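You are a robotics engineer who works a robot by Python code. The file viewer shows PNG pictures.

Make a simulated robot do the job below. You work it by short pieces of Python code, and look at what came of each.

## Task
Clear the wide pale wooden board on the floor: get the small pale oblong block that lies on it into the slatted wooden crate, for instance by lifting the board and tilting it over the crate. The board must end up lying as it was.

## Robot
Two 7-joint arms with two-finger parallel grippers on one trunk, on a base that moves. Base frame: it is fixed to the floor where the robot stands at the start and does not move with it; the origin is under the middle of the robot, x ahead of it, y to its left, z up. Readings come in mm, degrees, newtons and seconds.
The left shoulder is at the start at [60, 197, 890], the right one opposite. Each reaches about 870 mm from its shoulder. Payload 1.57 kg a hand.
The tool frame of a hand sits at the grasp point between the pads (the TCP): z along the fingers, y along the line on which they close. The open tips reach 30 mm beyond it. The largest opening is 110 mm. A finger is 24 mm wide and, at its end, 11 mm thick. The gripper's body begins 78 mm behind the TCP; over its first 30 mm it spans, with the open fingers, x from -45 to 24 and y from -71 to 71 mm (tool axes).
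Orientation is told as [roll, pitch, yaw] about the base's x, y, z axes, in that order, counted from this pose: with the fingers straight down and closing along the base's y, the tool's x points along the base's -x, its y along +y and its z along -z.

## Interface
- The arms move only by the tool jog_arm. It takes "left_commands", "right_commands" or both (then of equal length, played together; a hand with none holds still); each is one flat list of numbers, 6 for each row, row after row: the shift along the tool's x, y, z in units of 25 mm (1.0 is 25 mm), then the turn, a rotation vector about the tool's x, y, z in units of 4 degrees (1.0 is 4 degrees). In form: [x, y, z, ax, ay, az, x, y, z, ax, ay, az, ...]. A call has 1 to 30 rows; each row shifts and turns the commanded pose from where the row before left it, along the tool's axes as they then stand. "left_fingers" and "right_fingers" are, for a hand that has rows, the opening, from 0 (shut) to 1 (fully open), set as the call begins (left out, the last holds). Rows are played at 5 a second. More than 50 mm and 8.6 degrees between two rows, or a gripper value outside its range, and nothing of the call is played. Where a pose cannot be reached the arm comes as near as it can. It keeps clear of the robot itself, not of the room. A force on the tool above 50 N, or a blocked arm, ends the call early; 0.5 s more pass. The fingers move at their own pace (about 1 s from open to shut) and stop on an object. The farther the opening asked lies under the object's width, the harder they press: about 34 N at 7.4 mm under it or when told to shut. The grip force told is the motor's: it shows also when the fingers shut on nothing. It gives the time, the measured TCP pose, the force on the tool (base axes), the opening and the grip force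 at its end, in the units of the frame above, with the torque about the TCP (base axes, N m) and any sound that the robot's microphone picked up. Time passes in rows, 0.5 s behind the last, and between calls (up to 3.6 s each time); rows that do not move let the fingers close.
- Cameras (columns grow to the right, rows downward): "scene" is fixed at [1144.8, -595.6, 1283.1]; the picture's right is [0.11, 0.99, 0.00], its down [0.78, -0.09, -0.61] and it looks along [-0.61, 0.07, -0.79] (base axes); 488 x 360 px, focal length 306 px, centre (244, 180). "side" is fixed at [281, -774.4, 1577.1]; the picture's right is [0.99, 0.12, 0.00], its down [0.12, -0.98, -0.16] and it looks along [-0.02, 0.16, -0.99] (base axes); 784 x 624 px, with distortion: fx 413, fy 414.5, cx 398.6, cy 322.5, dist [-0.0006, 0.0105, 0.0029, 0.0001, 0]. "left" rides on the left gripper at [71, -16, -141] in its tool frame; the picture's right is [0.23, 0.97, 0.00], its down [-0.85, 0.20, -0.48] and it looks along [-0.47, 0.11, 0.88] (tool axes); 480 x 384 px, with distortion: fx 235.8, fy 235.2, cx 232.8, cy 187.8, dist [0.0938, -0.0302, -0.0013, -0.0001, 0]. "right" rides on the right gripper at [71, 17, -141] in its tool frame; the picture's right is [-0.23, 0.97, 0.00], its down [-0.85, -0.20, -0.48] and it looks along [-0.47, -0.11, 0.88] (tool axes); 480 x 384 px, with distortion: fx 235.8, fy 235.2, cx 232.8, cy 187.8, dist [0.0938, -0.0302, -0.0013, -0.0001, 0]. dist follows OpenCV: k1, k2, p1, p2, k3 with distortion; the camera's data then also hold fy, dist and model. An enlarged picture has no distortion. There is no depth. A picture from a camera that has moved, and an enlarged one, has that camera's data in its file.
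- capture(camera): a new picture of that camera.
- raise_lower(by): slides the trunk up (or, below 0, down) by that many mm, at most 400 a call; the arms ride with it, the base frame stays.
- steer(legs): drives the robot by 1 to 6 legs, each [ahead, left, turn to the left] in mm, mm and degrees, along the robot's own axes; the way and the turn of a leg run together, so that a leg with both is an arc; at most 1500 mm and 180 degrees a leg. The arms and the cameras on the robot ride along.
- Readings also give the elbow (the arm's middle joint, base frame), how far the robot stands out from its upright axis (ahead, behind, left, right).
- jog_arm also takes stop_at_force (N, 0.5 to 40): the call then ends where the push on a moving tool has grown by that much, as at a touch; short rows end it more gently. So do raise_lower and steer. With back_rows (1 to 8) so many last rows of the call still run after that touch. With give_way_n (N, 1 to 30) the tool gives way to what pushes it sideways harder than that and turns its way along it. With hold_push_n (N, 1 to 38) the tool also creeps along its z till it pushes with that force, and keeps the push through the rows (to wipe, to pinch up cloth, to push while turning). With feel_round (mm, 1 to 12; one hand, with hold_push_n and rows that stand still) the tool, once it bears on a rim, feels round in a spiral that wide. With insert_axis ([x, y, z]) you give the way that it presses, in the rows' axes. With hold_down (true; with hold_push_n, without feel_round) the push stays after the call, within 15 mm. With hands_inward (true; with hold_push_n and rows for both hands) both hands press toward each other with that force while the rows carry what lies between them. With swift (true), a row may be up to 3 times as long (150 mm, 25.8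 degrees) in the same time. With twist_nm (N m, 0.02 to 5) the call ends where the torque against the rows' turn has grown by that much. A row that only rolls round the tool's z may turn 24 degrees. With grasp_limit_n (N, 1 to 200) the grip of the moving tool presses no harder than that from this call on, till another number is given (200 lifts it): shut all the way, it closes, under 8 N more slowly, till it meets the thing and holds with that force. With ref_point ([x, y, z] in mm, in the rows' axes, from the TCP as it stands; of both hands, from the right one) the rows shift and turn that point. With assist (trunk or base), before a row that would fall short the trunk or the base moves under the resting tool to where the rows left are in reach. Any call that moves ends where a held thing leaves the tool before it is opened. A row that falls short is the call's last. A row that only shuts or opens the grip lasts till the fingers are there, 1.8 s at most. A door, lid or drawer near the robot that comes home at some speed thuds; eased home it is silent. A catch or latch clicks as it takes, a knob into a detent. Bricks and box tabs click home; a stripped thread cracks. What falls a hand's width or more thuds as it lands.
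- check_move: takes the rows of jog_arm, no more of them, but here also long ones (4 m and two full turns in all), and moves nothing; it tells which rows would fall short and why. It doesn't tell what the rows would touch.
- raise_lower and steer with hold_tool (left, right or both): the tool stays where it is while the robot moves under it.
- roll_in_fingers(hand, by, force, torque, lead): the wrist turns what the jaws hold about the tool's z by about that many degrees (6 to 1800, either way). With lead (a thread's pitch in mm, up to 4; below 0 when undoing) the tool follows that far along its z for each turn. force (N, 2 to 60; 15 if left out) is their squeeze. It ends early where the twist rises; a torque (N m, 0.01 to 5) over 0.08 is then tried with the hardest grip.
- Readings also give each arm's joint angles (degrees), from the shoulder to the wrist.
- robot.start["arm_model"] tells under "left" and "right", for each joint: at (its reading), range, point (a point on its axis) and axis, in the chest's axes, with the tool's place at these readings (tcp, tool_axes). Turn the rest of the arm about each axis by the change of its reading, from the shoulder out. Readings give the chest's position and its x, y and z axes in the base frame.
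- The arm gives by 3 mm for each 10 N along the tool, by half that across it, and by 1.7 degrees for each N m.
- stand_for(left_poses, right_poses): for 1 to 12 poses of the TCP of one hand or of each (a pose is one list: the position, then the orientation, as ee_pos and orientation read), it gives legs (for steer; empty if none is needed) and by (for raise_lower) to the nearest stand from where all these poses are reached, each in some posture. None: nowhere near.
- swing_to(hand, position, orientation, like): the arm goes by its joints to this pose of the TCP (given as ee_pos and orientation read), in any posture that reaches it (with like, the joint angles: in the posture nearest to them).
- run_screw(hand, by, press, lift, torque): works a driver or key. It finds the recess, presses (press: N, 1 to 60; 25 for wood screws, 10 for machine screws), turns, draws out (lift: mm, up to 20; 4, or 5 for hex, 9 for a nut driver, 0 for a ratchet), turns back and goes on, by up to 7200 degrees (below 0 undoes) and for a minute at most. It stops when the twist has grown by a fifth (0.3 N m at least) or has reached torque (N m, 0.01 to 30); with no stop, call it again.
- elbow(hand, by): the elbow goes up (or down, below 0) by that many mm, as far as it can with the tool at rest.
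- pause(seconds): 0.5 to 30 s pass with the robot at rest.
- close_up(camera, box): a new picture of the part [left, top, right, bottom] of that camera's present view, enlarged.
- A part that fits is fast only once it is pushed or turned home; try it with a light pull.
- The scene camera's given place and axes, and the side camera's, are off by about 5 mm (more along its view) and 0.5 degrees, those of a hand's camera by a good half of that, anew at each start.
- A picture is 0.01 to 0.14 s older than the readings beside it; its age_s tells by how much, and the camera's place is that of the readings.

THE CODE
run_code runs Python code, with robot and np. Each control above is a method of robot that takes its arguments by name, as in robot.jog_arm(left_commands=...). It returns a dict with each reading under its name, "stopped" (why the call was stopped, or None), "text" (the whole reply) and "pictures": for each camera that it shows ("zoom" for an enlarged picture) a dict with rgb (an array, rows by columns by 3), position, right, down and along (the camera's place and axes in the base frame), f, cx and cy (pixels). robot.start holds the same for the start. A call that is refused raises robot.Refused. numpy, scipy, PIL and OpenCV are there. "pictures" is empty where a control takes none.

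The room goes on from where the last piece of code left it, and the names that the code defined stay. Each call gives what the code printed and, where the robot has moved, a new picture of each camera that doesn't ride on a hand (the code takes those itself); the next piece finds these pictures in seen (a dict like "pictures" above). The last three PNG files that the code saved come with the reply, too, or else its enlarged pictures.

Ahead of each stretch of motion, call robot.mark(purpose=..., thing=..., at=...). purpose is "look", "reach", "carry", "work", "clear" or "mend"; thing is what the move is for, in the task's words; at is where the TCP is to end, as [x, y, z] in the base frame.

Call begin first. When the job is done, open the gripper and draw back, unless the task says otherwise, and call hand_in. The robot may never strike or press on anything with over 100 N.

Request:
begin()

```text
The code runs in /workdir/runs/start0.
time_s: 0.0
left_ee_pos: [455.8, 265.6, 214.8]
left_orientation: [0.0, 0.2, 0.0]
left_ft_force: [0.4, 0.0, 0.4]
left_ft_torque: [0.02, 0.02, 0.0]
left_grip_width: 110.1
left_grasp_force: 0.0
left_joint angles: [10.0, 110.8, 0.4, 52.6, -1.3, 16.6, -8.9]
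left_elbow: [330.3, 246.7, 748.1]
right_ee_pos: [351.9, -147.7, 277.3]
right_orientation: [0.0, 0.1, 0.0]
right_ft_force: [0.4, -0.9, 0.6]
right_ft_torque: [-0.01, -0.01, 0.03]
right_grip_width: 110.1
right_grasp_force: 0.0
right_joint angles: [-7.0, 93.9, 2.4, 95.2, 14.6, -9.5, -7.5]
right_elbow: [366.5, -158.3, 835.3]
trunk travel left (down, up): [-385.0, 605.0]
robot x, y, heading: [2.3, 2.2, -0.1]
stands out: [502.0, 289.0, 336.0, 272.0]
chest position: [1.6, 0.9, 889.2]
chest axes: [[1.0, 0.0, -0.0026], [0.0, 1.0, -0.0005], [0.0026, 0.0005, 1.0]]
at 0 s; pictures: scene, side
```

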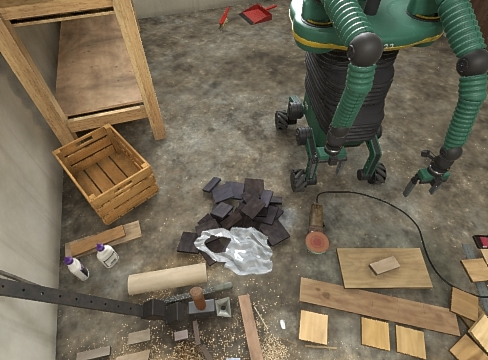

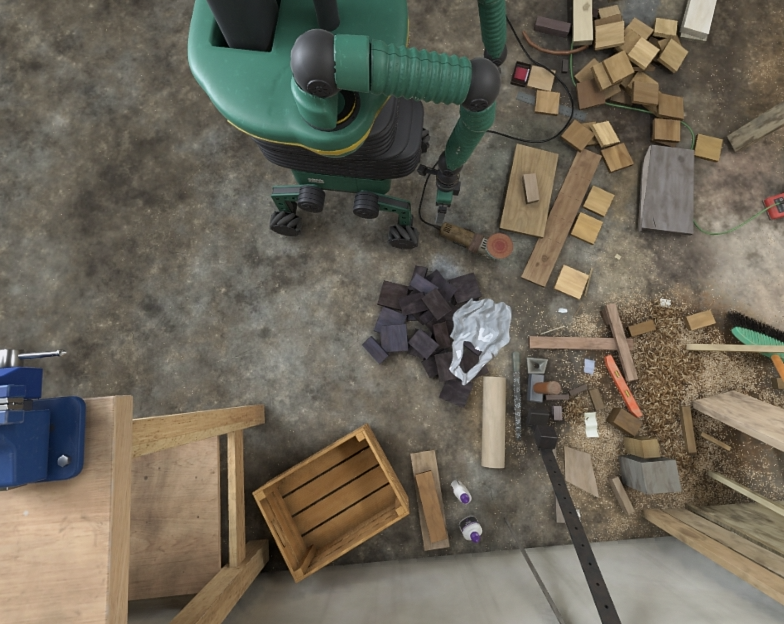

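```python
import cv2, json
from PIL import Image
print(robot.start.keys())
for k,v in robot.start['pictures'].items():
    print(k,{a:b for a,b in v.items() if a!='rgb'})
print(robot.start['arm_model'])
z1=robot.close_up(camera='side',box=[470,120,630,280])
z2=robot.close_up(camera='scene',box=[320,225,460,325])
z3=robot.close_up(camera='side',box=[230,400,440,600])
for z in (z1,z2,z3):
    p=z['pictures']['zoom']; print(p['rgb'].shape,{a:b for a,b in p.items() if a!='rgb'})
```

```text
dict_keys(['stopped', 'text', 'time_s', 'left_ee_pos', 'left_orientation', 'left_ft_force', 'left_ft_torque', 'left_grip_width', 'left_grasp_force', 'left_joint angles', 'left_elbow', 'right_ee_pos', 'right_orientation', 'right_ft_force', 'right_ft_torque', 'right_grip_width', 'right_grasp_force', 'right_joint angles', 'right_elbow', 'trunk travel left (down, up)', 'robot x, y, heading', 'stands out', 'chest position', 'chest axes', 'pictures', 'arm_model'])
scene {'position': array([1144.8, -595.6, 1283.1]), 'right': array([0.1124, 0.9937, 0.    ]), 'down': array([ 0.7844, -0.0887, -0.6138]), 'along': array([-0.61  ,  0.069 , -0.7894]), 'f': 305.5, 'cx': 244.0, 'cy': 180.0, 'age_s': 0.023}
right {'position': array([ 280.7, -130.5,  418.7]), 'right': array([ 2.285e-01,  9.735e-01, -3.000e-04]), 'down': array([ 0.8549, -0.2005,  0.4785]), 'along': array([ 0.4658, -0.1095, -0.8781]), 'f': 235.8, 'cx': 232.8, 'cy': 187.8, 'fy': 235.2, 'dist': array([ 0.0938, -0.0302, -0.0013, -0.0001,  0.    ]), 'model': 'radial', 'age_s': 0.033}
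left {'position': array([383. , 249. , 357.2]), 'right': array([-2.284e-01,  9.735e-01, -8.000e-04]), 'down': array([0.8557, 0.2012, 0.4769]), 'along': array([ 0.4644,  0.1083, -0.879 ]), 'f': 235.8, 'cx': 232.8, 'cy': 187.8, 'fy': 235.2, 'dist': array([ 0.0938, -0.0302, -0.0013, -0.0001,  0.    ]), 'model': 'radial', 'age_s': 0.026}
side {'position': array([ 281. , -774.4, 1577.1]), 'right': array([0.993 , 0.1183, 0.    ]), 'down': array([ 0.1168, -0.9804, -0.1588]), 'along': array([-0.0188,  0.1577, -0.9873]), 'f': 413.0, 'cx': 398.6, 'cy': 322.5, 'fy': 414.5, 'dist': array([-0.0006,  0.0105,  0.0029,  0.0001,  0.    ]), 'model': 'radial', 'age_s': 0.026}
{'left': {'at': [9.97, 110.78, 0.41, 52.58, -1.31, 16.55, -8.86], 'range': [[-129.0, 129.0], [-18.0, 155.0], [-147.0, 147.0], [2.0, 147.0], [-164.0, 164.0], [-115.0, 115.0], [-172.0, 172.0]], 'point': [[57.9, 196.8, -98.8], [57.7, 196.7, 1.2], [143.6, 211.8, -31.6], [331.7, 244.6, -141.4], [393.4, 255.1, -225.9], [453.5, 264.4, -427.3], [453.8, 264.5, -497.3]], 'axis': [[-0.0026, -0.0005, 1.0], [-0.1731, 0.9849, 0.0001], [-0.9218, -0.1621, 0.3523], [-0.1756, 0.9844, -0.0067], [-0.2856, -0.0444, 0.9573], [-0.1541, 0.9881, -0.0001], [-0.0042, -0.0006, 1.0]], 'slides': [False, False, False, False, False, False, False], 'tcp': [454.5, 264.6, -670.3], 'tool_axes': [[-1.0, 0.0, -0.0042], [0.0, 1.0, 0.0006], [0.0042, 0.0006, -1.0]]}, 'right': {'at': [-7.04, 93.89, 2.37, 95.19, 14.59, -9.47, -7.53], 'range': [[-129.0, 129.0], [-18.0, 155.0], [-147.0, 147.0], [2.0, 147.0], [-164.0, 164.0], [-115.0, 115.0], [-172.0, 172.0]], 'point': [[57.9, -197.6, -99.0], [57.7, -197.7, 1.0], [150.0, -186.3, -5.1], [362.8, -158.5, -54.6], [381.9, -151.9, -157.9], [348.4, -147.3, -365.5], [348.7, -147.2, -435.5]], 'axis': [[0.0026, 0.0005, -1.0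], [-0.1225, 0.9925, 0.0002], [0.9904, 0.1222, -0.0652], [-0.1197, 0.9919, 0.0414], [-0.159, 0.022, -0.987], [0.131, 0.9914, 0.001], [0.0042, 0.0005, -1.0]], 'slides': [False, False, False, False, False, False, False], 'tcp': [349.4, -147.1, -608.5], 'tool_axes': [[-1.0, 0.0, -0.0042], [0.0, 1.0, 0.0005], [0.0042, 0.0005, -1.0]]}}
(630, 784, 3) {'position': array([ 281. , -774.4, 1577.1]), 'right': array([0.993 , 0.1183, 0.    ]), 'down': array([ 0.1168, -0.9804, -0.1588]), 'along': array([-0.0188,  0.1577, -0.9873]), 'f': 1625.0, 'cx': -204.0, 'cy': 796.7, 'age_s': 0.026}
(360, 488, 3) {'position': array([1144.8, -595.6, 1283.1]), 'right': array([0.1124, 0.9937, 0.    ]), 'down': array([ 0.7844, -0.0887, -0.6138]), 'along': array([-0.61  ,  0.069 , -0.7894]), 'f': 1064.8, 'cx': -264.9, 'cy': -151.1, 'age_s': 0.023}
(630, 784, 3) {'position': array([ 281. , -774.4, 1577.1]), 'right': array([0.993 , 0.1183, 0.    ]), 'down': array([ 0.1168, -0.9804, -0.1588]), 'along': array([-0.0188,  0.1577, -0.9873]), 'f': 1316.7, 'cx': 594.3, 'cy': -245.1, 'age_s': 0.026}
at 0 s; pictures: 002_zoom.png, 003_zoom.png, 004_zoom.png
```

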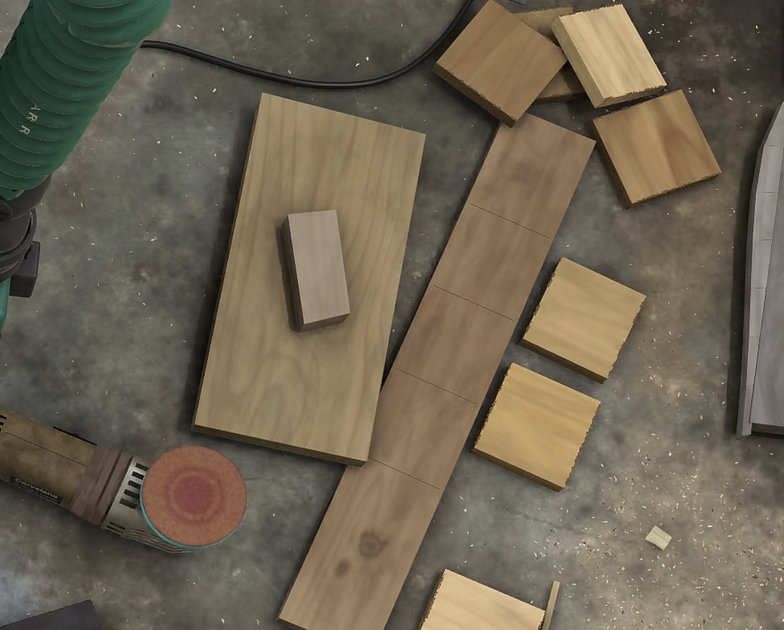

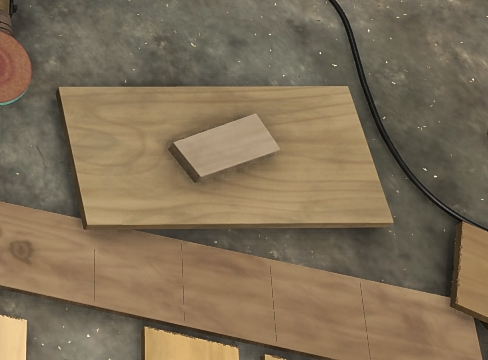

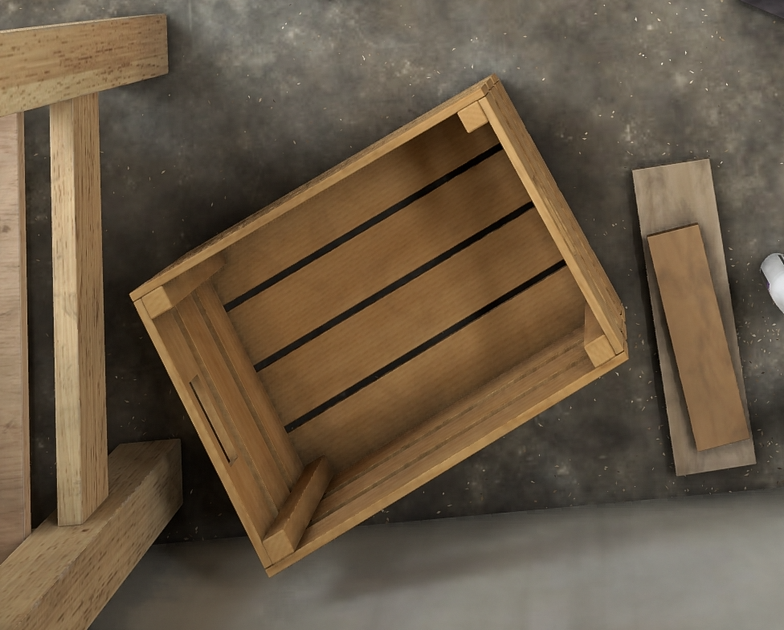

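```python
def ray(p,u,v):
    fy=p.get('fy',p['f'])
    if 'dist' in p:
        K=np.array([[p['f'],0,p['cx']],[0,fy,p['cy']],[0,0,1.]])
        x,y=cv2.undistortPoints(np.array([[[u,v]]],float),K,np.array(p['dist'],float))[0,0]
    else:
        x=(u-p['cx'])/p['f']; y=(v-p['cy'])/fy
    d=p['along']+x*p['right']+y*p['down']
    return np.array(p['position'],float),d/np.linalg.norm(d)
def onz(p,u,v,z):
    o,d=ray(p,u,v); return o+d*(z-o[2])/d[2]
def tri(*obs):
    A=np.zeros((3,3));b=np.zeros(3);R=[]
    for p,u,v in obs:
        o,d=ray(p,u,v);M=np.eye(3)-np.outer(d,d);A+=M;b+=M@o;R.append((o,M))
    X=np.linalg.solve(A,b)
    return X.round(1),[round(float(np.linalg.norm(M@(X-o))),1) for o,M in R]
def proj(p,X):
    d=np.array(X,float)-p['position'];c=np.array([d@p['right'],d@p['down'],d@p['along']])
    fy=p.get('fy',p['f'])
    K=np.array([[p['f'],0,p['cx']],[0,fy,p['cy']],[0,0,1.]])
    uv,_=cv2.projectPoints(c.reshape(1,1,3),np.zeros(3),np.zeros(3),K,np.array(p.get('dist',np.zeros(5)),float))
    return uv[0,0]
P1=z1['pictures']['zoom'];P2=z2['pictures']['zoom'];P3=z3['pictures']['zoom']
print('block')
for a,b in [((288,213),(256,113)),((336,210),(280,149)),((349,313),(200,177)),((303,324),(173,142))]:
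    print(tri((P1,*a),(P2,*b)))
print('board')
for a,b in [((262,93),(348,86)),((425,134),(393,223)),((367,460),(86,224)),((195,425),(58,87))]:
    print(tri((P1,*a),(P2,*b)))
z4=robot.close_up(camera='scene',box=[40,110,180,235]);P4=z4['pictures']['zoom']
Image.fromarray(P4['rgb']).resize((976,720),Image.LANCZOS).save('crate_scene.png')
for c in ('left','right'):
    Image.fromarray(robot.start['pictures'][c]['rgb']).resize((960,768),Image.LANCZOS).save(c+'0.png')
```

```text
block
(array([672.8, 109.2,  54.7]), [8.1, 8.1])
(array([720.4, 118.4,  55. ]), [7.8, 7.8])
(array([741.7,  11.4,  52. ]), [7.9, 7.9])
(array([696.7,  -5.7,  53. ]), [7.4, 7.4])
board
(array([642.3, 253. ,  31.9]), [7.7, 7.7])
(array([812.9, 227.8,  29.2]), [8.5, 8.5])
(array([ 775. , -133.4,   35.1]), [8.5, 8.5])
(array([ 602.9, -115.1,   33.4]), [7.3, 7.3])
at 0 s; pictures: crate_scene.png, left0.png, right0.png
```

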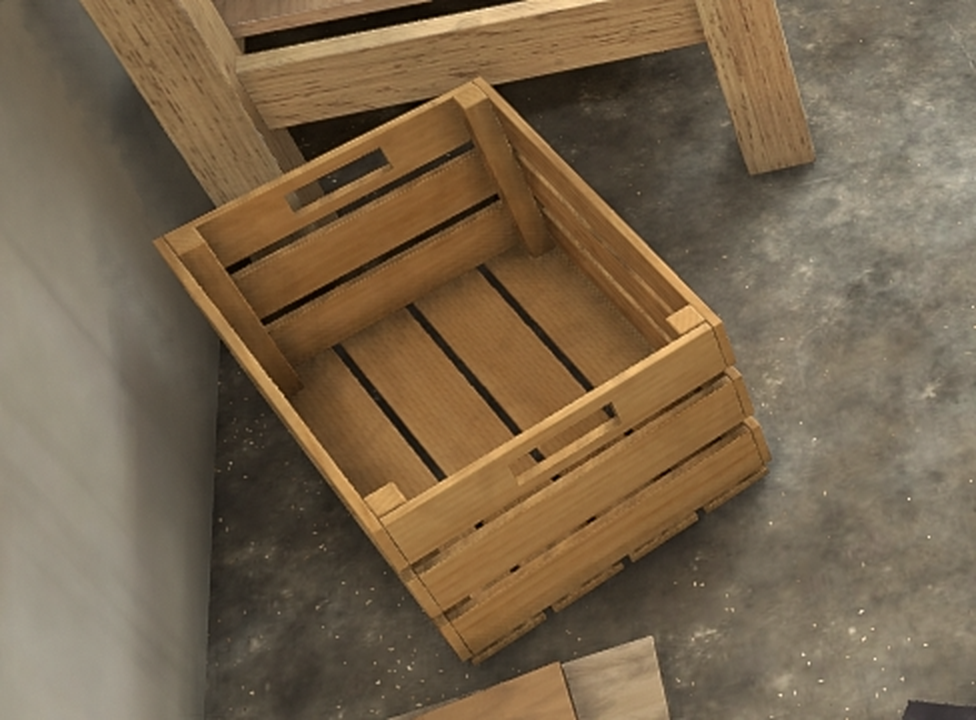

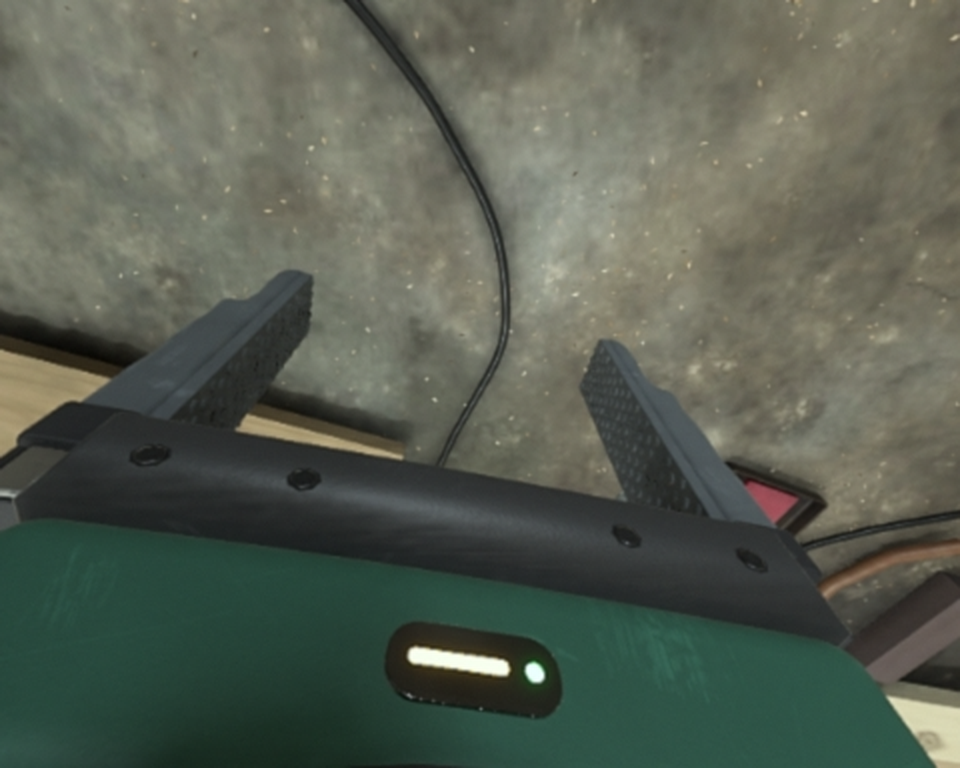

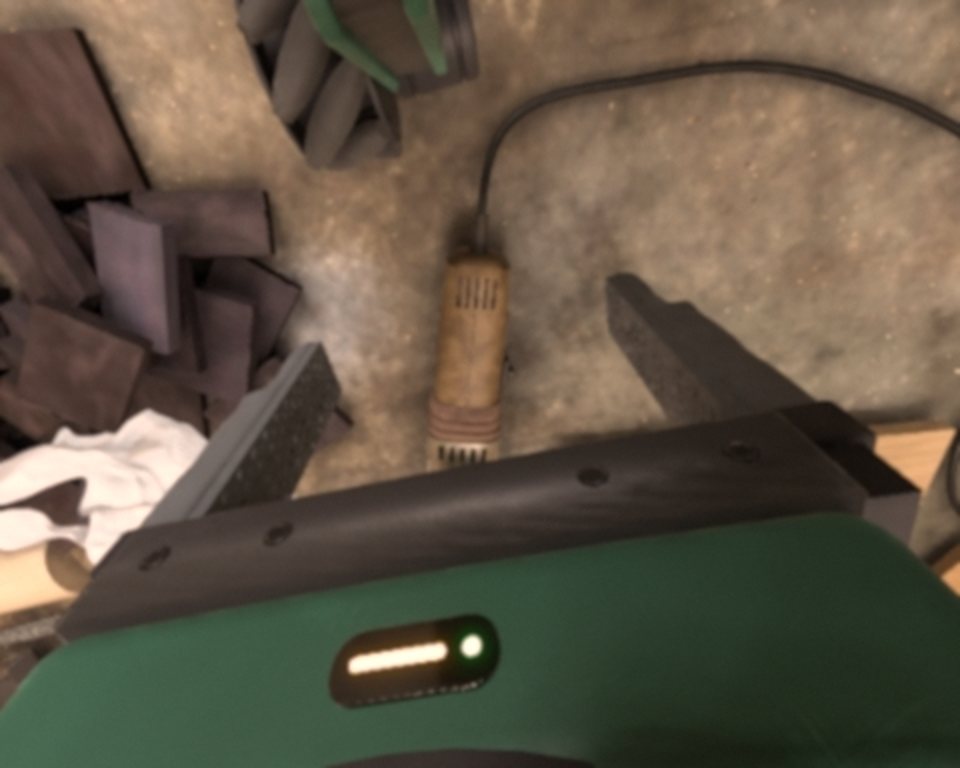

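```python
for a,b in [((494,76),(720,320)),((628,356),(381,522)),((269,576),(153,241)),((130,294),(478,77))]:
    print(tri((P3,*a),(P4,b[0]/2,b[1]/2)))
S=robot.start['pictures']['side'];C=robot.start['pictures']['scene']
for n,(u,v) in dict(pile1=(362,345),pile2=(378,304),pile3=(385,281),pile4=(415,266),pile5=(380,364),leg=(264,406),leg2=(264,424),wheelRF=(403,240),wheelRB=(284,225),grinder=(440,228),wall1=(300,570),wall2=(520,548)).items():
    print(n,onz(S,u,v,0).round())
print('bench corner',[onz(S,132,396,z).round() for z in (700,800,900)])
z5=robot.close_up(camera='side',box=[505,165,555,210]);P5=z5['pictures']['zoom']
z6=robot.close_up(camera='scene',box=[355,245,415,290]);P6=z6['pictures']['zoom']
z7=robot.close_up(camera='side',box=[200,120,560,440]);P7=z7['pictures']['zoom']
print(robot.stand_for(right_poses=[[708,58,50,0,0,-80],[708,58,150,0,0,-80]]))
print(robot.stand_for(right_poses=[[708,58,50,0,0,100],[708,58,150,0,0,100]]))
print(robot.stand_for(left_poses=[[708,58,50,0,0,-80],[708,58,150,0,0,-80]]))
```

```text
(array([ 197.3, -905. ,  228.6]), [12.1, 12.1])
(array([  359.1, -1146.1,   219. ]), [4.2, 4.2])
(array([   42.1, -1389.8,   209.8]), [7.3, 7.3])
(array([ -134.3, -1152.8,   210.5]), [7.8, 7.8])
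pile1 [ 122. -625.    0.]
pile2 [ 163. -460.    0.]
pile3 [ 178. -365.    0.]
pile4 [ 289. -291.    0.]
pile5 [ 200. -689.    0.]
leg [-212. -895.    0.]
leg2 [-201. -959.    0.]
wheelRF [ 229. -189.    0.]
wheelRB [-254. -183.    0.]
grinder [ 371. -122.    0.]
wall1 [   11. -1433.     0.]
wall2 [  773. -1271.     0.]
bench corner [array([-270., -853.,  700.]), array([-207., -844.,  800.]), array([-144., -835.,  900.])]
{'stopped': None, 'text': 'legs: [[300.0, 150.0, 0.0]]\nby: -300.0', 'legs': [[300.0, 150.0, 0.0]], 'by': -300.0, 'pictures': {}}
{'stopped': None, 'text': 'legs: [[300.0, 150.0, 0.0]]\nby: -300.0', 'legs': [[300.0, 150.0, 0.0]], 'by': -300.0, 'pictures': {}}
{'stopped': None, 'text': 'legs: [[225.0, 0.0, 0.0], [0.0, 0.0, -15.0]]\nby: -300.0', 'legs': [[225.0, 0.0, 0.0], [0.0, 0.0, -15.0]], 'by': -300.0, 'pictures': {}}
at 0 s; pictures: scene, side, 006_zoom.png, 007_zoom.png, 008_zoom.png
```

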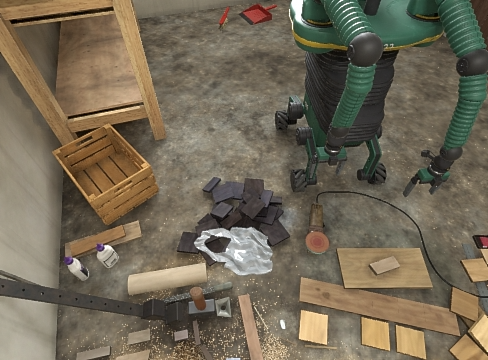

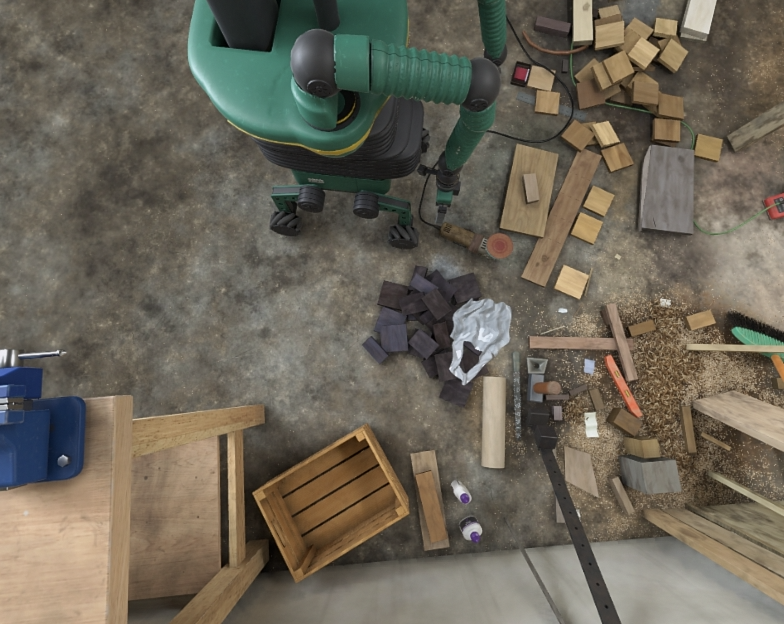

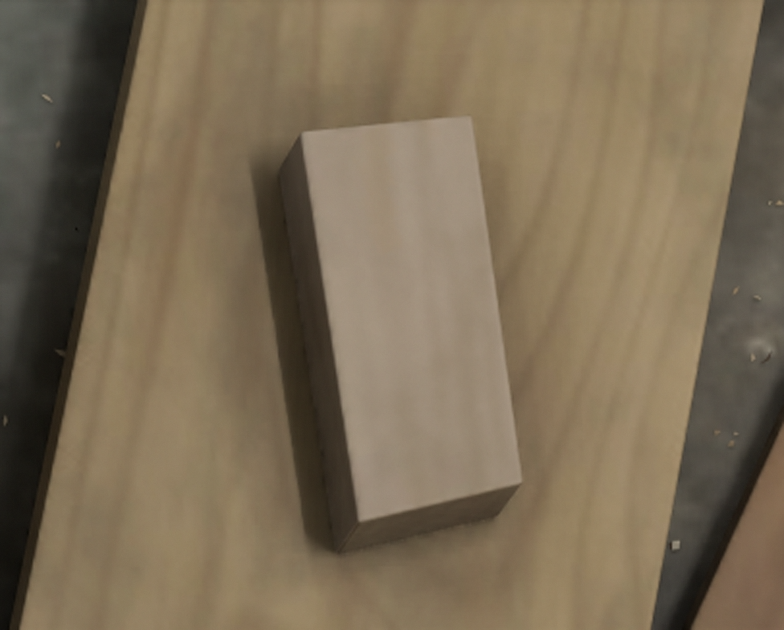

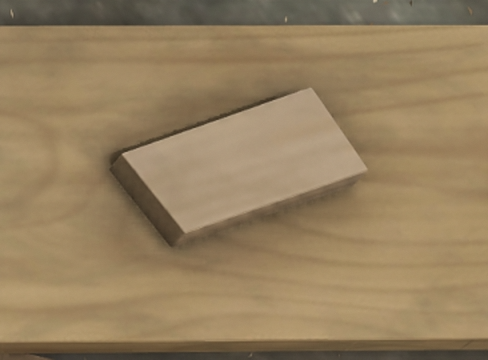

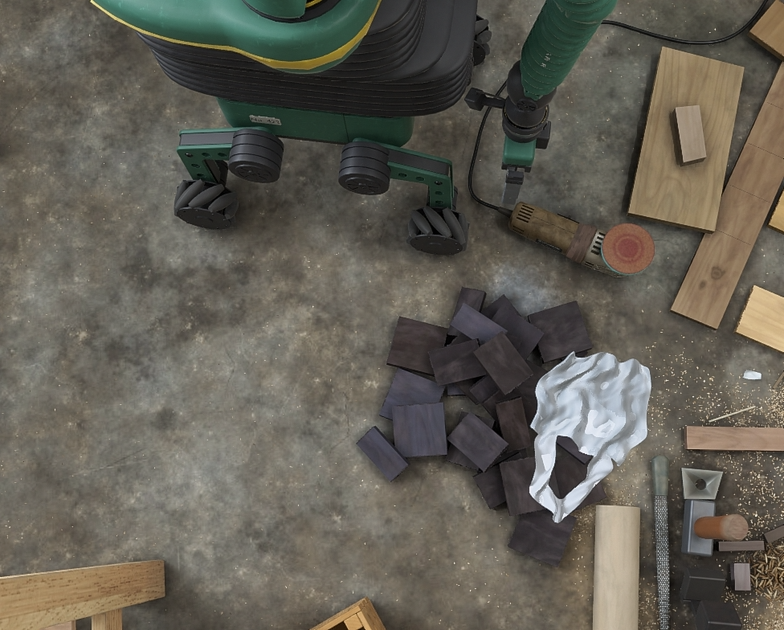

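```python
def projN(p,X):
    d=np.array(X,float)-p['position'];c=np.stack([d@p['right'],d@p['down'],d@p['along']],-1)
    fy=p.get('fy',p['f'])
    K=np.array([[p['f'],0,p['cx']],[0,fy,p['cy']],[0,0,1.]])
    uv,_=cv2.projectPoints(c.reshape(-1,1,3),np.zeros(3),np.zeros(3),K,np.array(p.get('dist',np.zeros(5)),float))
    return uv.reshape(c.shape[:-1]+(2,))
def ortho(p,x0,x1,y0,y1,z=0,s=2.,grid=100):
    xs=np.arange(x0,x1,s);ys=np.arange(y1,y0,-s)
    X,Y=np.meshgrid(xs,ys);uv=projN(p,np.stack([X,Y,np.full_like(X,z,dtype=float)],-1)).astype(np.float32)
    im=cv2.remap(np.ascontiguousarray(p['rgb']),uv[...,0],uv[...,1],cv2.INTER_CUBIC)
    if grid:
        ov=im.copy()
        for x in range(int(np.ceil(x0/grid)*grid),x1,grid):
            u=int((x-x0)/s);cv2.line(ov,(u,0),(u,im.shape[0]),(255,255,0),1);cv2.putText(im,str(x),(u+2,12),0,0.35,(255,255,255),1);cv2.putText(ov,str(x),(u+2,12),0,0.35,(255,255,255),1)
        for y in range(int(np.ceil(y0/grid)*grid),y1,grid):
            v=int((y1-y)/s);cv2.line(ov,(0,v),(im.shape[1],v),(255,255,0),1);cv2.putText(im,str(y),(2,v-2),0,0.35,(255,255,255),1);cv2.putText(ov,str(y),(2,v-2),0,0.35,(255,255,255),1)
        im=cv2.addWeighted(im,0.75,ov,0.25,0)
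    return im
P8=robot.close_up(camera='scene',box=[260,80,460,260])['pictures']['zoom']
Image.fromarray(ortho(S,-1000,1000,-1500,600,0,2.)).save('m1.png')
Image.fromarray(ortho(P8,-100,800,-400,500,0,1.)).save('m2.png')
Image.fromarray(P8['rgb']).resize((976,720),Image.LANCZOS).save('m3.png')
```

```text
at 0 s; pictures: m1.png, m2.png, m3.png
```

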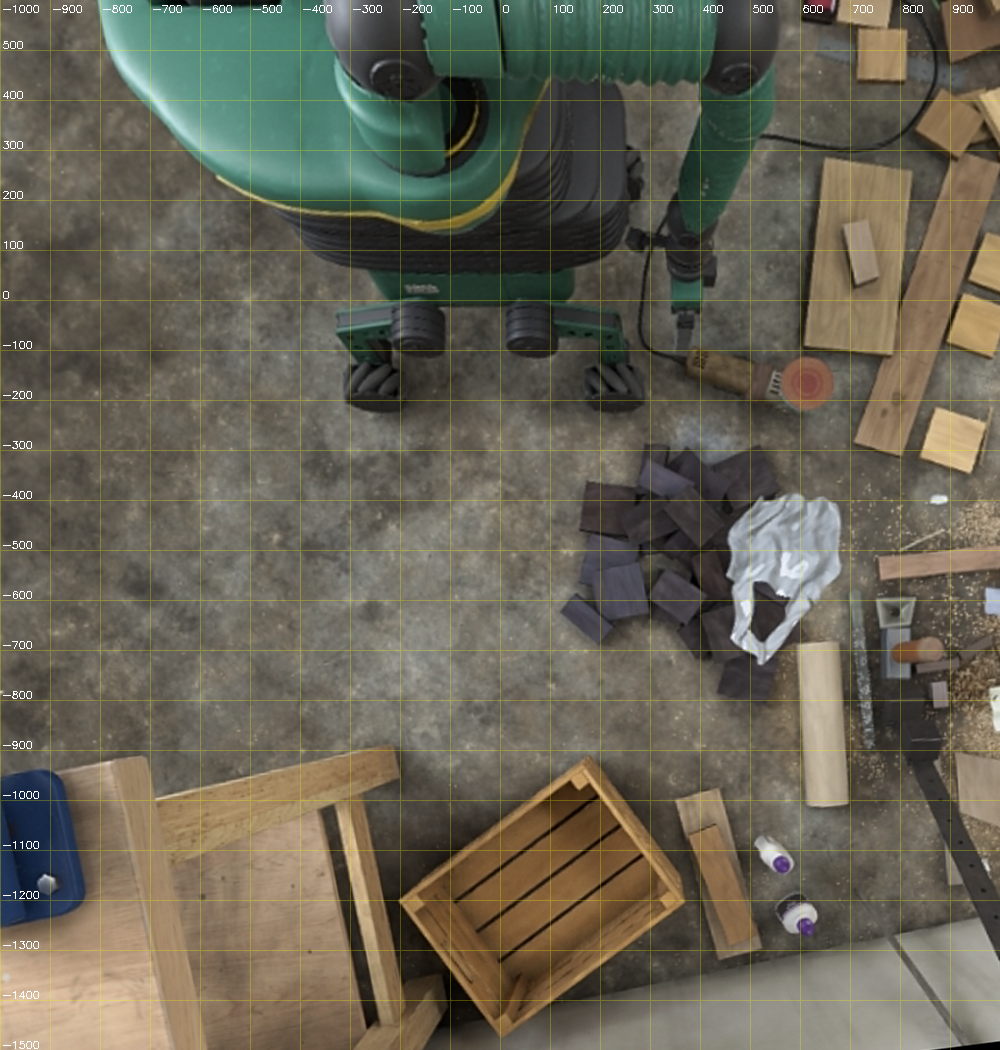

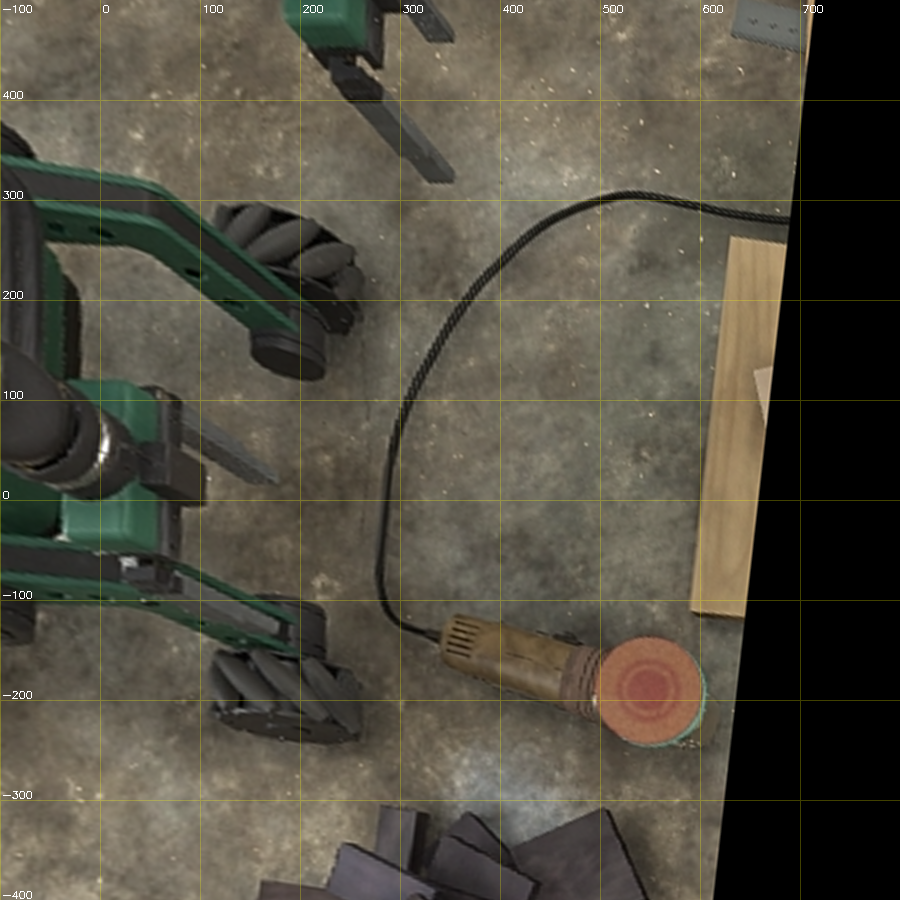

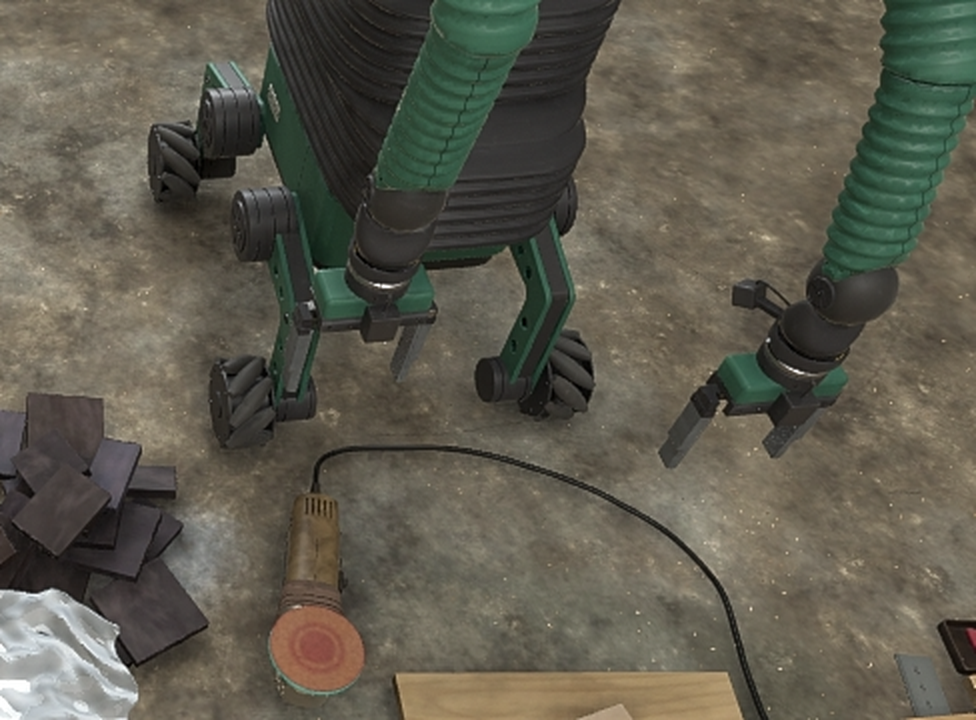

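```python
from scipy.spatial.transform import Rotation as Rot, Slerp
def R2(t):
    t=np.radians(t);return np.array([[np.cos(t),-np.sin(t)],[np.sin(t),np.cos(t)]])
def Vm(t):
    t=np.radians(t)
    if abs(t)<1e-6:return np.eye(2)
    return np.array([[np.sin(t),-(1-np.cos(t))],[1-np.cos(t),np.sin(t)]])/t
def leg(a,b):
    d=R2(-a[2])@(np.array(b[:2])-a[:2]);t=b[2]-a[2]
    v=np.linalg.solve(Vm(t),d);return [float(v[0]),float(v[1]),float(t)]
def along(a,l,s):
    p=np.array(a[:2])+R2(a[2])@Vm(l[2]*s)@(np.array(l[:2])*s);return np.array([p[0],p[1],a[2]+l[2]*s])
def dens(pts,st=8):
    o=[]
    for a,b in zip(pts[:-1],pts[1:]):
        n=int(np.hypot(*(np.array(b)-a))/st)+1
        o+=list(np.linspace(a,b,n))
    return np.array(o)
cable=dens([(350,-135),(300,-122),(278,-80),(283,0),(298,100),(365,200),(430,265),(520,305)])
pile=dens([(430,-300),(285,-288),(275,-335),(250,-365),(165,-362),(155,-460),(150,-585),(115,-625),(200,-700),(440,-800)])
bench=dens([(-900,-1030),(-210,-890),(-195,-960)])
crate=dens([(359,-1146),(197,-905),(-134,-1152)])
def clr(pose,pts,hx):
    q=(pts-pose[:2])@R2(pose[2]);q=np.abs(q)
    d=np.maximum(np.abs(q-[228,195])-[hx,30],0);dw=np.hypot(*d.T).min()
    d=np.maximum(q-[150,190],0);return min(dw,np.hypot(*d.T).min())
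def test(way):
    out=[]
    for a,b in zip(way[:-1],way[1:]):
        l=leg(np.array(a,float),b);ps=[along(a,l,s) for s in np.linspace(0,1,40)]
        out.append((np.round(l,1).tolist(),{n:round(min(clr(p,o,h) for p in ps)) for n,o,h in (('cable',cable,30),('pile',pile,62),('bench',bench,62),('crate',crate,62))}))
    return out
for w in ([(2,2,0),(-100,45,-38),(-25,65,-78)],[(2,2,0),(-95,70,-36),(-25,75,-78)],[(2,2,0),(-110,60,-40),(-25,70,-79)]):
    print(test(w))
for w in ([(-25,70,-79),(-175,-520,-108)],[(-25,70,-79),(-190,-520,-110)],[(-25,70,-79),(-140,-90,-92),(-180,-520,-108)]):
    print(test(w))
print('block')
for a,b in [((302,132),(311,87)),((471,117),(368,169)),((521,483),(186,234)),((359,521),(123,153)),((340,552),(110,168)),((495,518),(172,247))]:
    print(tri((P5,*a),(P6,*b)))
```

```text
[([-112.5, 7.6, -38.0], {'cable': 41, 'pile': 51, 'bench': 613, 'crate': 609}), ([23.3, 75.7, -40.0], {'cable': 16, 'pile': 120, 'bench': 596, 'crate': 629})]
[([-115.2, 35.3, -36.0], {'cable': 48, 'pile': 54, 'bench': 645, 'crate': 629}), ([34.7, 62.8, -42.0], {'cable': 13, 'pile': 130, 'bench': 615, 'crate': 651})]
[([-127.7, 16.5, -40.0], {'cable': 47, 'pile': 52, 'bench': 617, 'crate': 616}), ([35.2, 79.8, -39.0], {'cable': 22, 'pile': 121, 'bench': 605, 'crate': 648})]
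[([604.5, -114.9, -29.0], {'cable': 44, 'pile': 0, 'bench': 111, 'crate': 180})]
[([608.5, -119.7, -31.0], {'cable': 44, 'pile': 0, 'bench': 86, 'crate': 193})]
[([150.8, -127.5, -13.0], {'cable': 44, 'pile': 47, 'bench': 527, 'crate': 532}), ([431.8, 35.4, -16.0], {'cable': 157, 'pile': 54, 'bench': 106, 'crate': 183})]
block
(array([673.2, 108.5,  54.4]), [7.8, 7.8])
(array([720.4, 119.1,  54.4]), [7.4, 7.4])
(array([742.6,  11.9,  52.3]), [7.2, 7.2])
(array([697.7,  -5.8,  54.5]), [7.1, 7.1])
(array([698.1,  -6.5,  35.9]), [7.4, 7.4])
(array([742. ,  11.3,  32.4]), [6.8, 6.8])
at 0 s; pictures: none, as the robot has not moved
```

```python
for w in ([(2,2,0),(-115,75,-48),(-25,75,-80)],[(2,2,0),(-110,90,-50),(-25,85,-80)],[(2,2,0),(-120,70,-45),(-25,80,-80)],[(2,2,0),(-105,110,-52),(-22,90,-80)],[(2,2,0),(-100,130,-55),(-22,110,-80)]):
    e=np.array(w[-1]);sh=e[:2]+R2(e[2])@[58,197]
    print(test(w),sh.round(),np.hypot(*(sh-[708,58])).round(),np.degrees(np.arctan2(266-sh[1],456-sh[0]))-e[2])
AM=robot.start['arm_model']
def fk(side,q):
    m=AM[side];R=np.eye(3);t=np.zeros(3);pts=[]
    for i in range(7):
        p=np.array(m['point'][i]);pts.append(R@p+t)
        Ri=Rot.from_rotvec(np.array(m['axis'][i])*np.radians(q[i]-m['at'][i])).as_matrix()
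        t=R@(p-Ri@p)+t;R=R@Ri
    return R@np.array(m['tcp'])+t,R@np.array(m['tool_axes']).T,np.array(pts)
R0=np.diag([-1.,1,-1])
def Rof(o):return Rot.from_euler('xyz',o,degrees=True).as_matrix()@R0
from scipy.optimize import least_squares
def ik(side,pos,ori,base,cz,q0):
    Rb=Rot.from_euler('z',base[2],degrees=True).as_matrix();tb=np.array([base[0],base[1],cz])
    P=Rb.T@(np.array(pos)-tb);Rt=Rb.T@Rof(ori);rg=np.array(AM[side]['range'])
    def f(q):
        p,R,_=fk(side,q);return np.r_[p-P,300*Rot.from_matrix(R@Rt.T).as_rotvec(),0.01*q[2]]
    s=least_squares(f,q0,bounds=(rg[:,0],rg[:,1]));return s.x.round(),round(s.cost,2),(Rb@fk(side,s.x)[2][3]+tb).round()
q0=np.array([60,70,0,80,0,30,0.])
print(ik('left',[456,266,215],[0,0,0],(2,2,0),519,q0))
print(ik('right',[352,-148,277],[0,0,0],(2,2,0),519,np.array([0,40,0,110,0,30,0.])))
print(ik('left',[456,266,215],[0,0,0],(-22,90,-80),519,q0))
print(ik('left',[708,58,60],[0,0,-77],(-22,90,-80),519,q0))
print(ik('left',[116,-1148,45],[0,0,-143],(-180,-520,-108),519,q0))
print(ik('left',[116,-1148,320],[0,0,-143],(-180,-520,-108),519,q0))
```

```text
[([-140.7, 19.7, -48.0], {'cable': 40, 'pile': 52, 'bench': 611, 'crate': 614}), ([40.0, 82.0, -32.0], {'cable': 31, 'pile': 123, 'bench': 610, 'crate': 677})] [179.  52.] 529.0 117.68459232163013
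[([-143.2, 33.5, -50.0], {'cable': 38, 'pile': 53, 'bench': 622, 'crate': 619}), ([40.9, 75.8, -30.0], {'cable': 31, 'pile': 132, 'bench': 623, 'crate': 693})] [179.  62.] 529.0 116.36596292806766
[([-142.4, 16.6, -45.0], {'cable': 46, 'pile': 52, 'bench': 611, 'crate': 615}), ([35.5, 90.3, -35.0], {'cable': 31, 'pile': 127, 'bench': 609, 'crate': 668})] [179.  57.] 529.0 117.031000499348
[([-148.6, 51.9, -52.0], {'cable': 38, 'pile': 54, 'bench': 636, 'crate': 626}), ([52.6, 68.4, -28.0], {'cable': 29, 'pile': 136, 'bench': 640, 'crate': 714})] [182.  67.] 526.0 115.98558159142414
[([-155.5, 69.1, -55.0], {'cable': 37, 'pile': 55, 'bench': 647, 'crate': 632}), ([48.7, 64.9, -25.0], {'cable': 31, 'pile': 155, 'bench': 659, 'crate': 739})] [182.  87.] 527.0 113.15033791797686
(array([ 10.,  43.,   0., 112.,   0.,  25., -10.]), np.float64(0.0), array([294., 238., 723.]))
(array([ -9.,  22.,   0., 136.,  -0.,  22.,   9.]), np.float64(0.0), array([ 207., -172.,  795.]))
(array([116.,  38.,  -0., 126.,  -1.,  16., -35.]), np.float64(0.0), array([357., 195., 745.]))
(array([ 79.,  82.,   0.,  61.,  -0.,  37., -76.]), np.float64(0.0), array([494.,  62., 529.]))
(array([ 32.,  85.,   0.,  58.,  -0.,  37., -67.]), np.float64(0.0), array([  64., -939.,  513.]))
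(array([ 32.,  47.,   0.,  77.,  -0.,  56., -67.]), np.float64(0.0), array([  50., -880.,  706.]))
at 0 s; pictures: none, as the robot has not moved
```

```python
robot.mark(purpose='reach',thing='small pale oblong block',at=[708,58,55])
r=robot.raise_lower(by=-370,hold_tool='both')
print(r['text'])
```

```text
time_s: 6.0
left_ee_pos: [456.0, 265.8, 215.3]
left_orientation: [-0.1, 0.2, 0.0]
left_ft_force: [0.0, -0.5, -1.4]
left_ft_torque: [0.0, 0.0, 0.01]
left_grip_width: 110.1
left_grasp_force: 0.1
left_joint angles: [10.2, 42.8, 0.5, 112.0, -0.7, 25.2, -9.1]
left_elbow: [293.1, 239.4, 722.5]
right_ee_pos: [351.3, -146.7, 278.4]
right_orientation: [-0.1, 0.1, 0.0]
right_ft_force: [-0.4, -0.3, -1.1]
right_ft_torque: [0.02, -0.04, -0.03]
right_grip_width: 110.1
right_grasp_force: 0.0
right_joint angles: [-21.3, 22.0, -12.3, 136.7, 12.1, 22.2, -1.4]
right_elbow: [202.4, -150.9, 798.3]
trunk travel left (down, up): [-15.0, 975.0]
robot x, y, heading: [2.3, 2.2, -0.1]
stands out: [504.0, 289.0, 336.0, 284.0]
chest position: [1.4, -0.2, 520.0]
chest axes: [[1.0, 0.0, -0.0022], [0.0, 1.0, -0.0005], [0.0022, 0.0005, 1.0]]
at 6 s; pictures: scene, side
```

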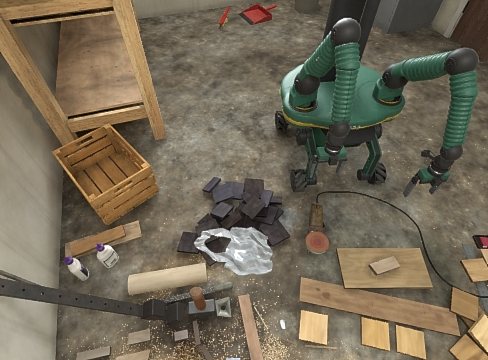

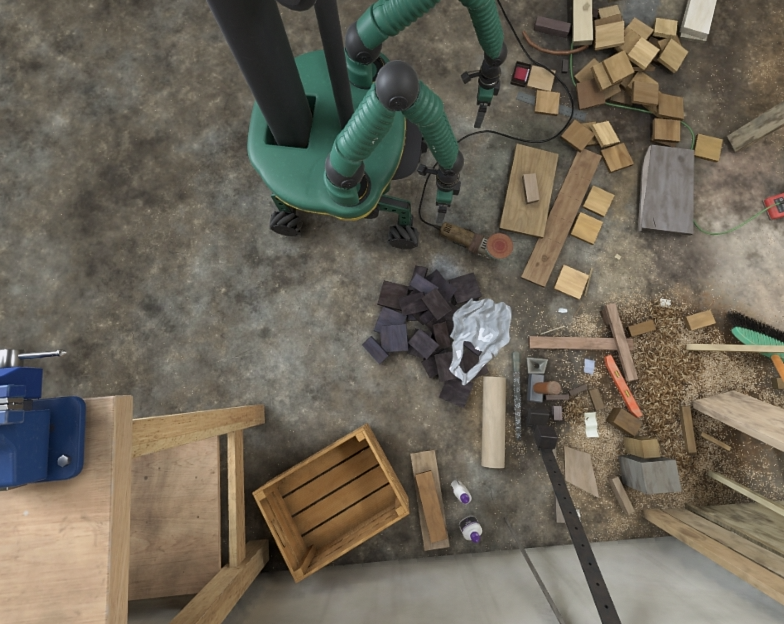

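```python
def base(r):return np.array(r['robot x, y, heading'],float)
w=[base(r),np.array([-110,90,-50.]),np.array([-25,90,-80.])]
legs=[leg(a,b) for a,b in zip(w[:-1],w[1:])]
print(legs)
robot.mark(purpose='reach',thing='small pale oblong block',at=[708,58,55])
r=robot.steer(legs=legs,hold_tool='left')
print(r['text'])
```

```text
[[-143.40153157852177, 33.026505343491294, -49.9], [36.33620618209736, 77.92324562256994, -30.0]]
time_s: 17.9
left_ee_pos: [456.2, 262.9, 215.3]
left_orientation: [0.1, 0.1, -0.1]
left_ft_force: [1.2, -0.4, 0.3]
left_ft_torque: [0.0, 0.05, 0.0]
left_grip_width: 110.1
left_grasp_force: 0.1
left_joint angles: [111.0, 37.9, -5.7, 125.0, 11.8, 17.5, -46.6]
left_elbow: [361.3, 176.8, 746.2]
right_ee_pos: [-112.2, -282.1, 277.5]
right_orientation: [-0.1, 0.2, -80.4]
right_ft_force: [0.9, -0.5, 0.3]
right_ft_torque: [0.01, 0.0, -0.01]
right_grip_width: 110.1
right_grasp_force: 0.1
right_joint angles: [-21.0, 22.2, -12.2, 136.7, 12.3, 22.0, -1.7]
right_elbow: [-143.0, -134.7, 796.4]
trunk travel left (down, up): [-17.0, 973.0]
robot x, y, heading: [-28.1, 87.1, -80.3]
stands out: [396.0, 324.0, 561.0, 301.0]
chest position: [-26.9, 87.4, 520.4]
chest axes: [[0.1682, -0.9857, -0.0004], [0.9857, 0.1682, -0.0018], [0.0018, -0.0001, 1.0]]
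at 18 s; pictures: scene, side
```

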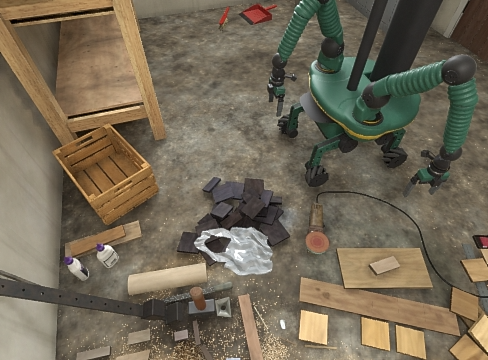

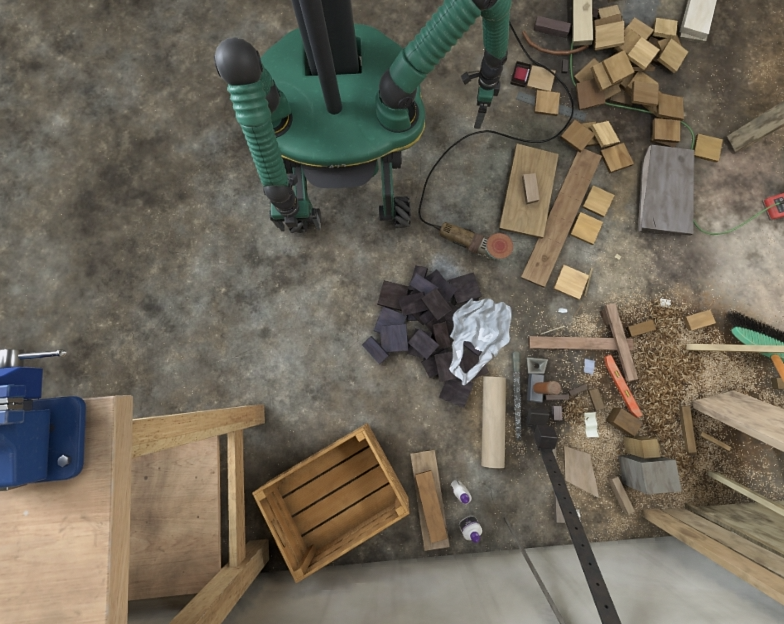

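```python
S2=robot.capture(camera='side')['pictures']['side'];C2=robot.capture(camera='scene')['pictures']['scene']
a=np.hstack([S['rgb'][300:624,440:720],S2['rgb'][300:624,440:720]])
Image.fromarray(a).resize((a.shape[1]*2,a.shape[0]*2),Image.LANCZOS).save('d1.png')
a=np.vstack([C['rgb'][220:360,0:300],C2['rgb'][220:360,0:300]])
Image.fromarray(a).resize((a.shape[1]*3,a.shape[0]*3),Image.LANCZOS).save('d2.png')
d=np.abs(cv2.GaussianBlur(S['rgb'],(3,3),0).astype(int)-cv2.GaussianBlur(S2['rgb'],(3,3),0)).max(2)
Image.fromarray(np.clip(d*4,0,255).astype(np.uint8)).save('d3.png')
print(tri((S,545,437),(C,155,309)),tri((S,540,412),(C,178,309)))
```

```text
(array([ 798. , -877.7,  119. ]), [4.3, 4.3]) (array([ 792.9, -800.2,   71. ]), [7.2, 7.2])
at 18 s; pictures: d1.png, d2.png, d3.png
```

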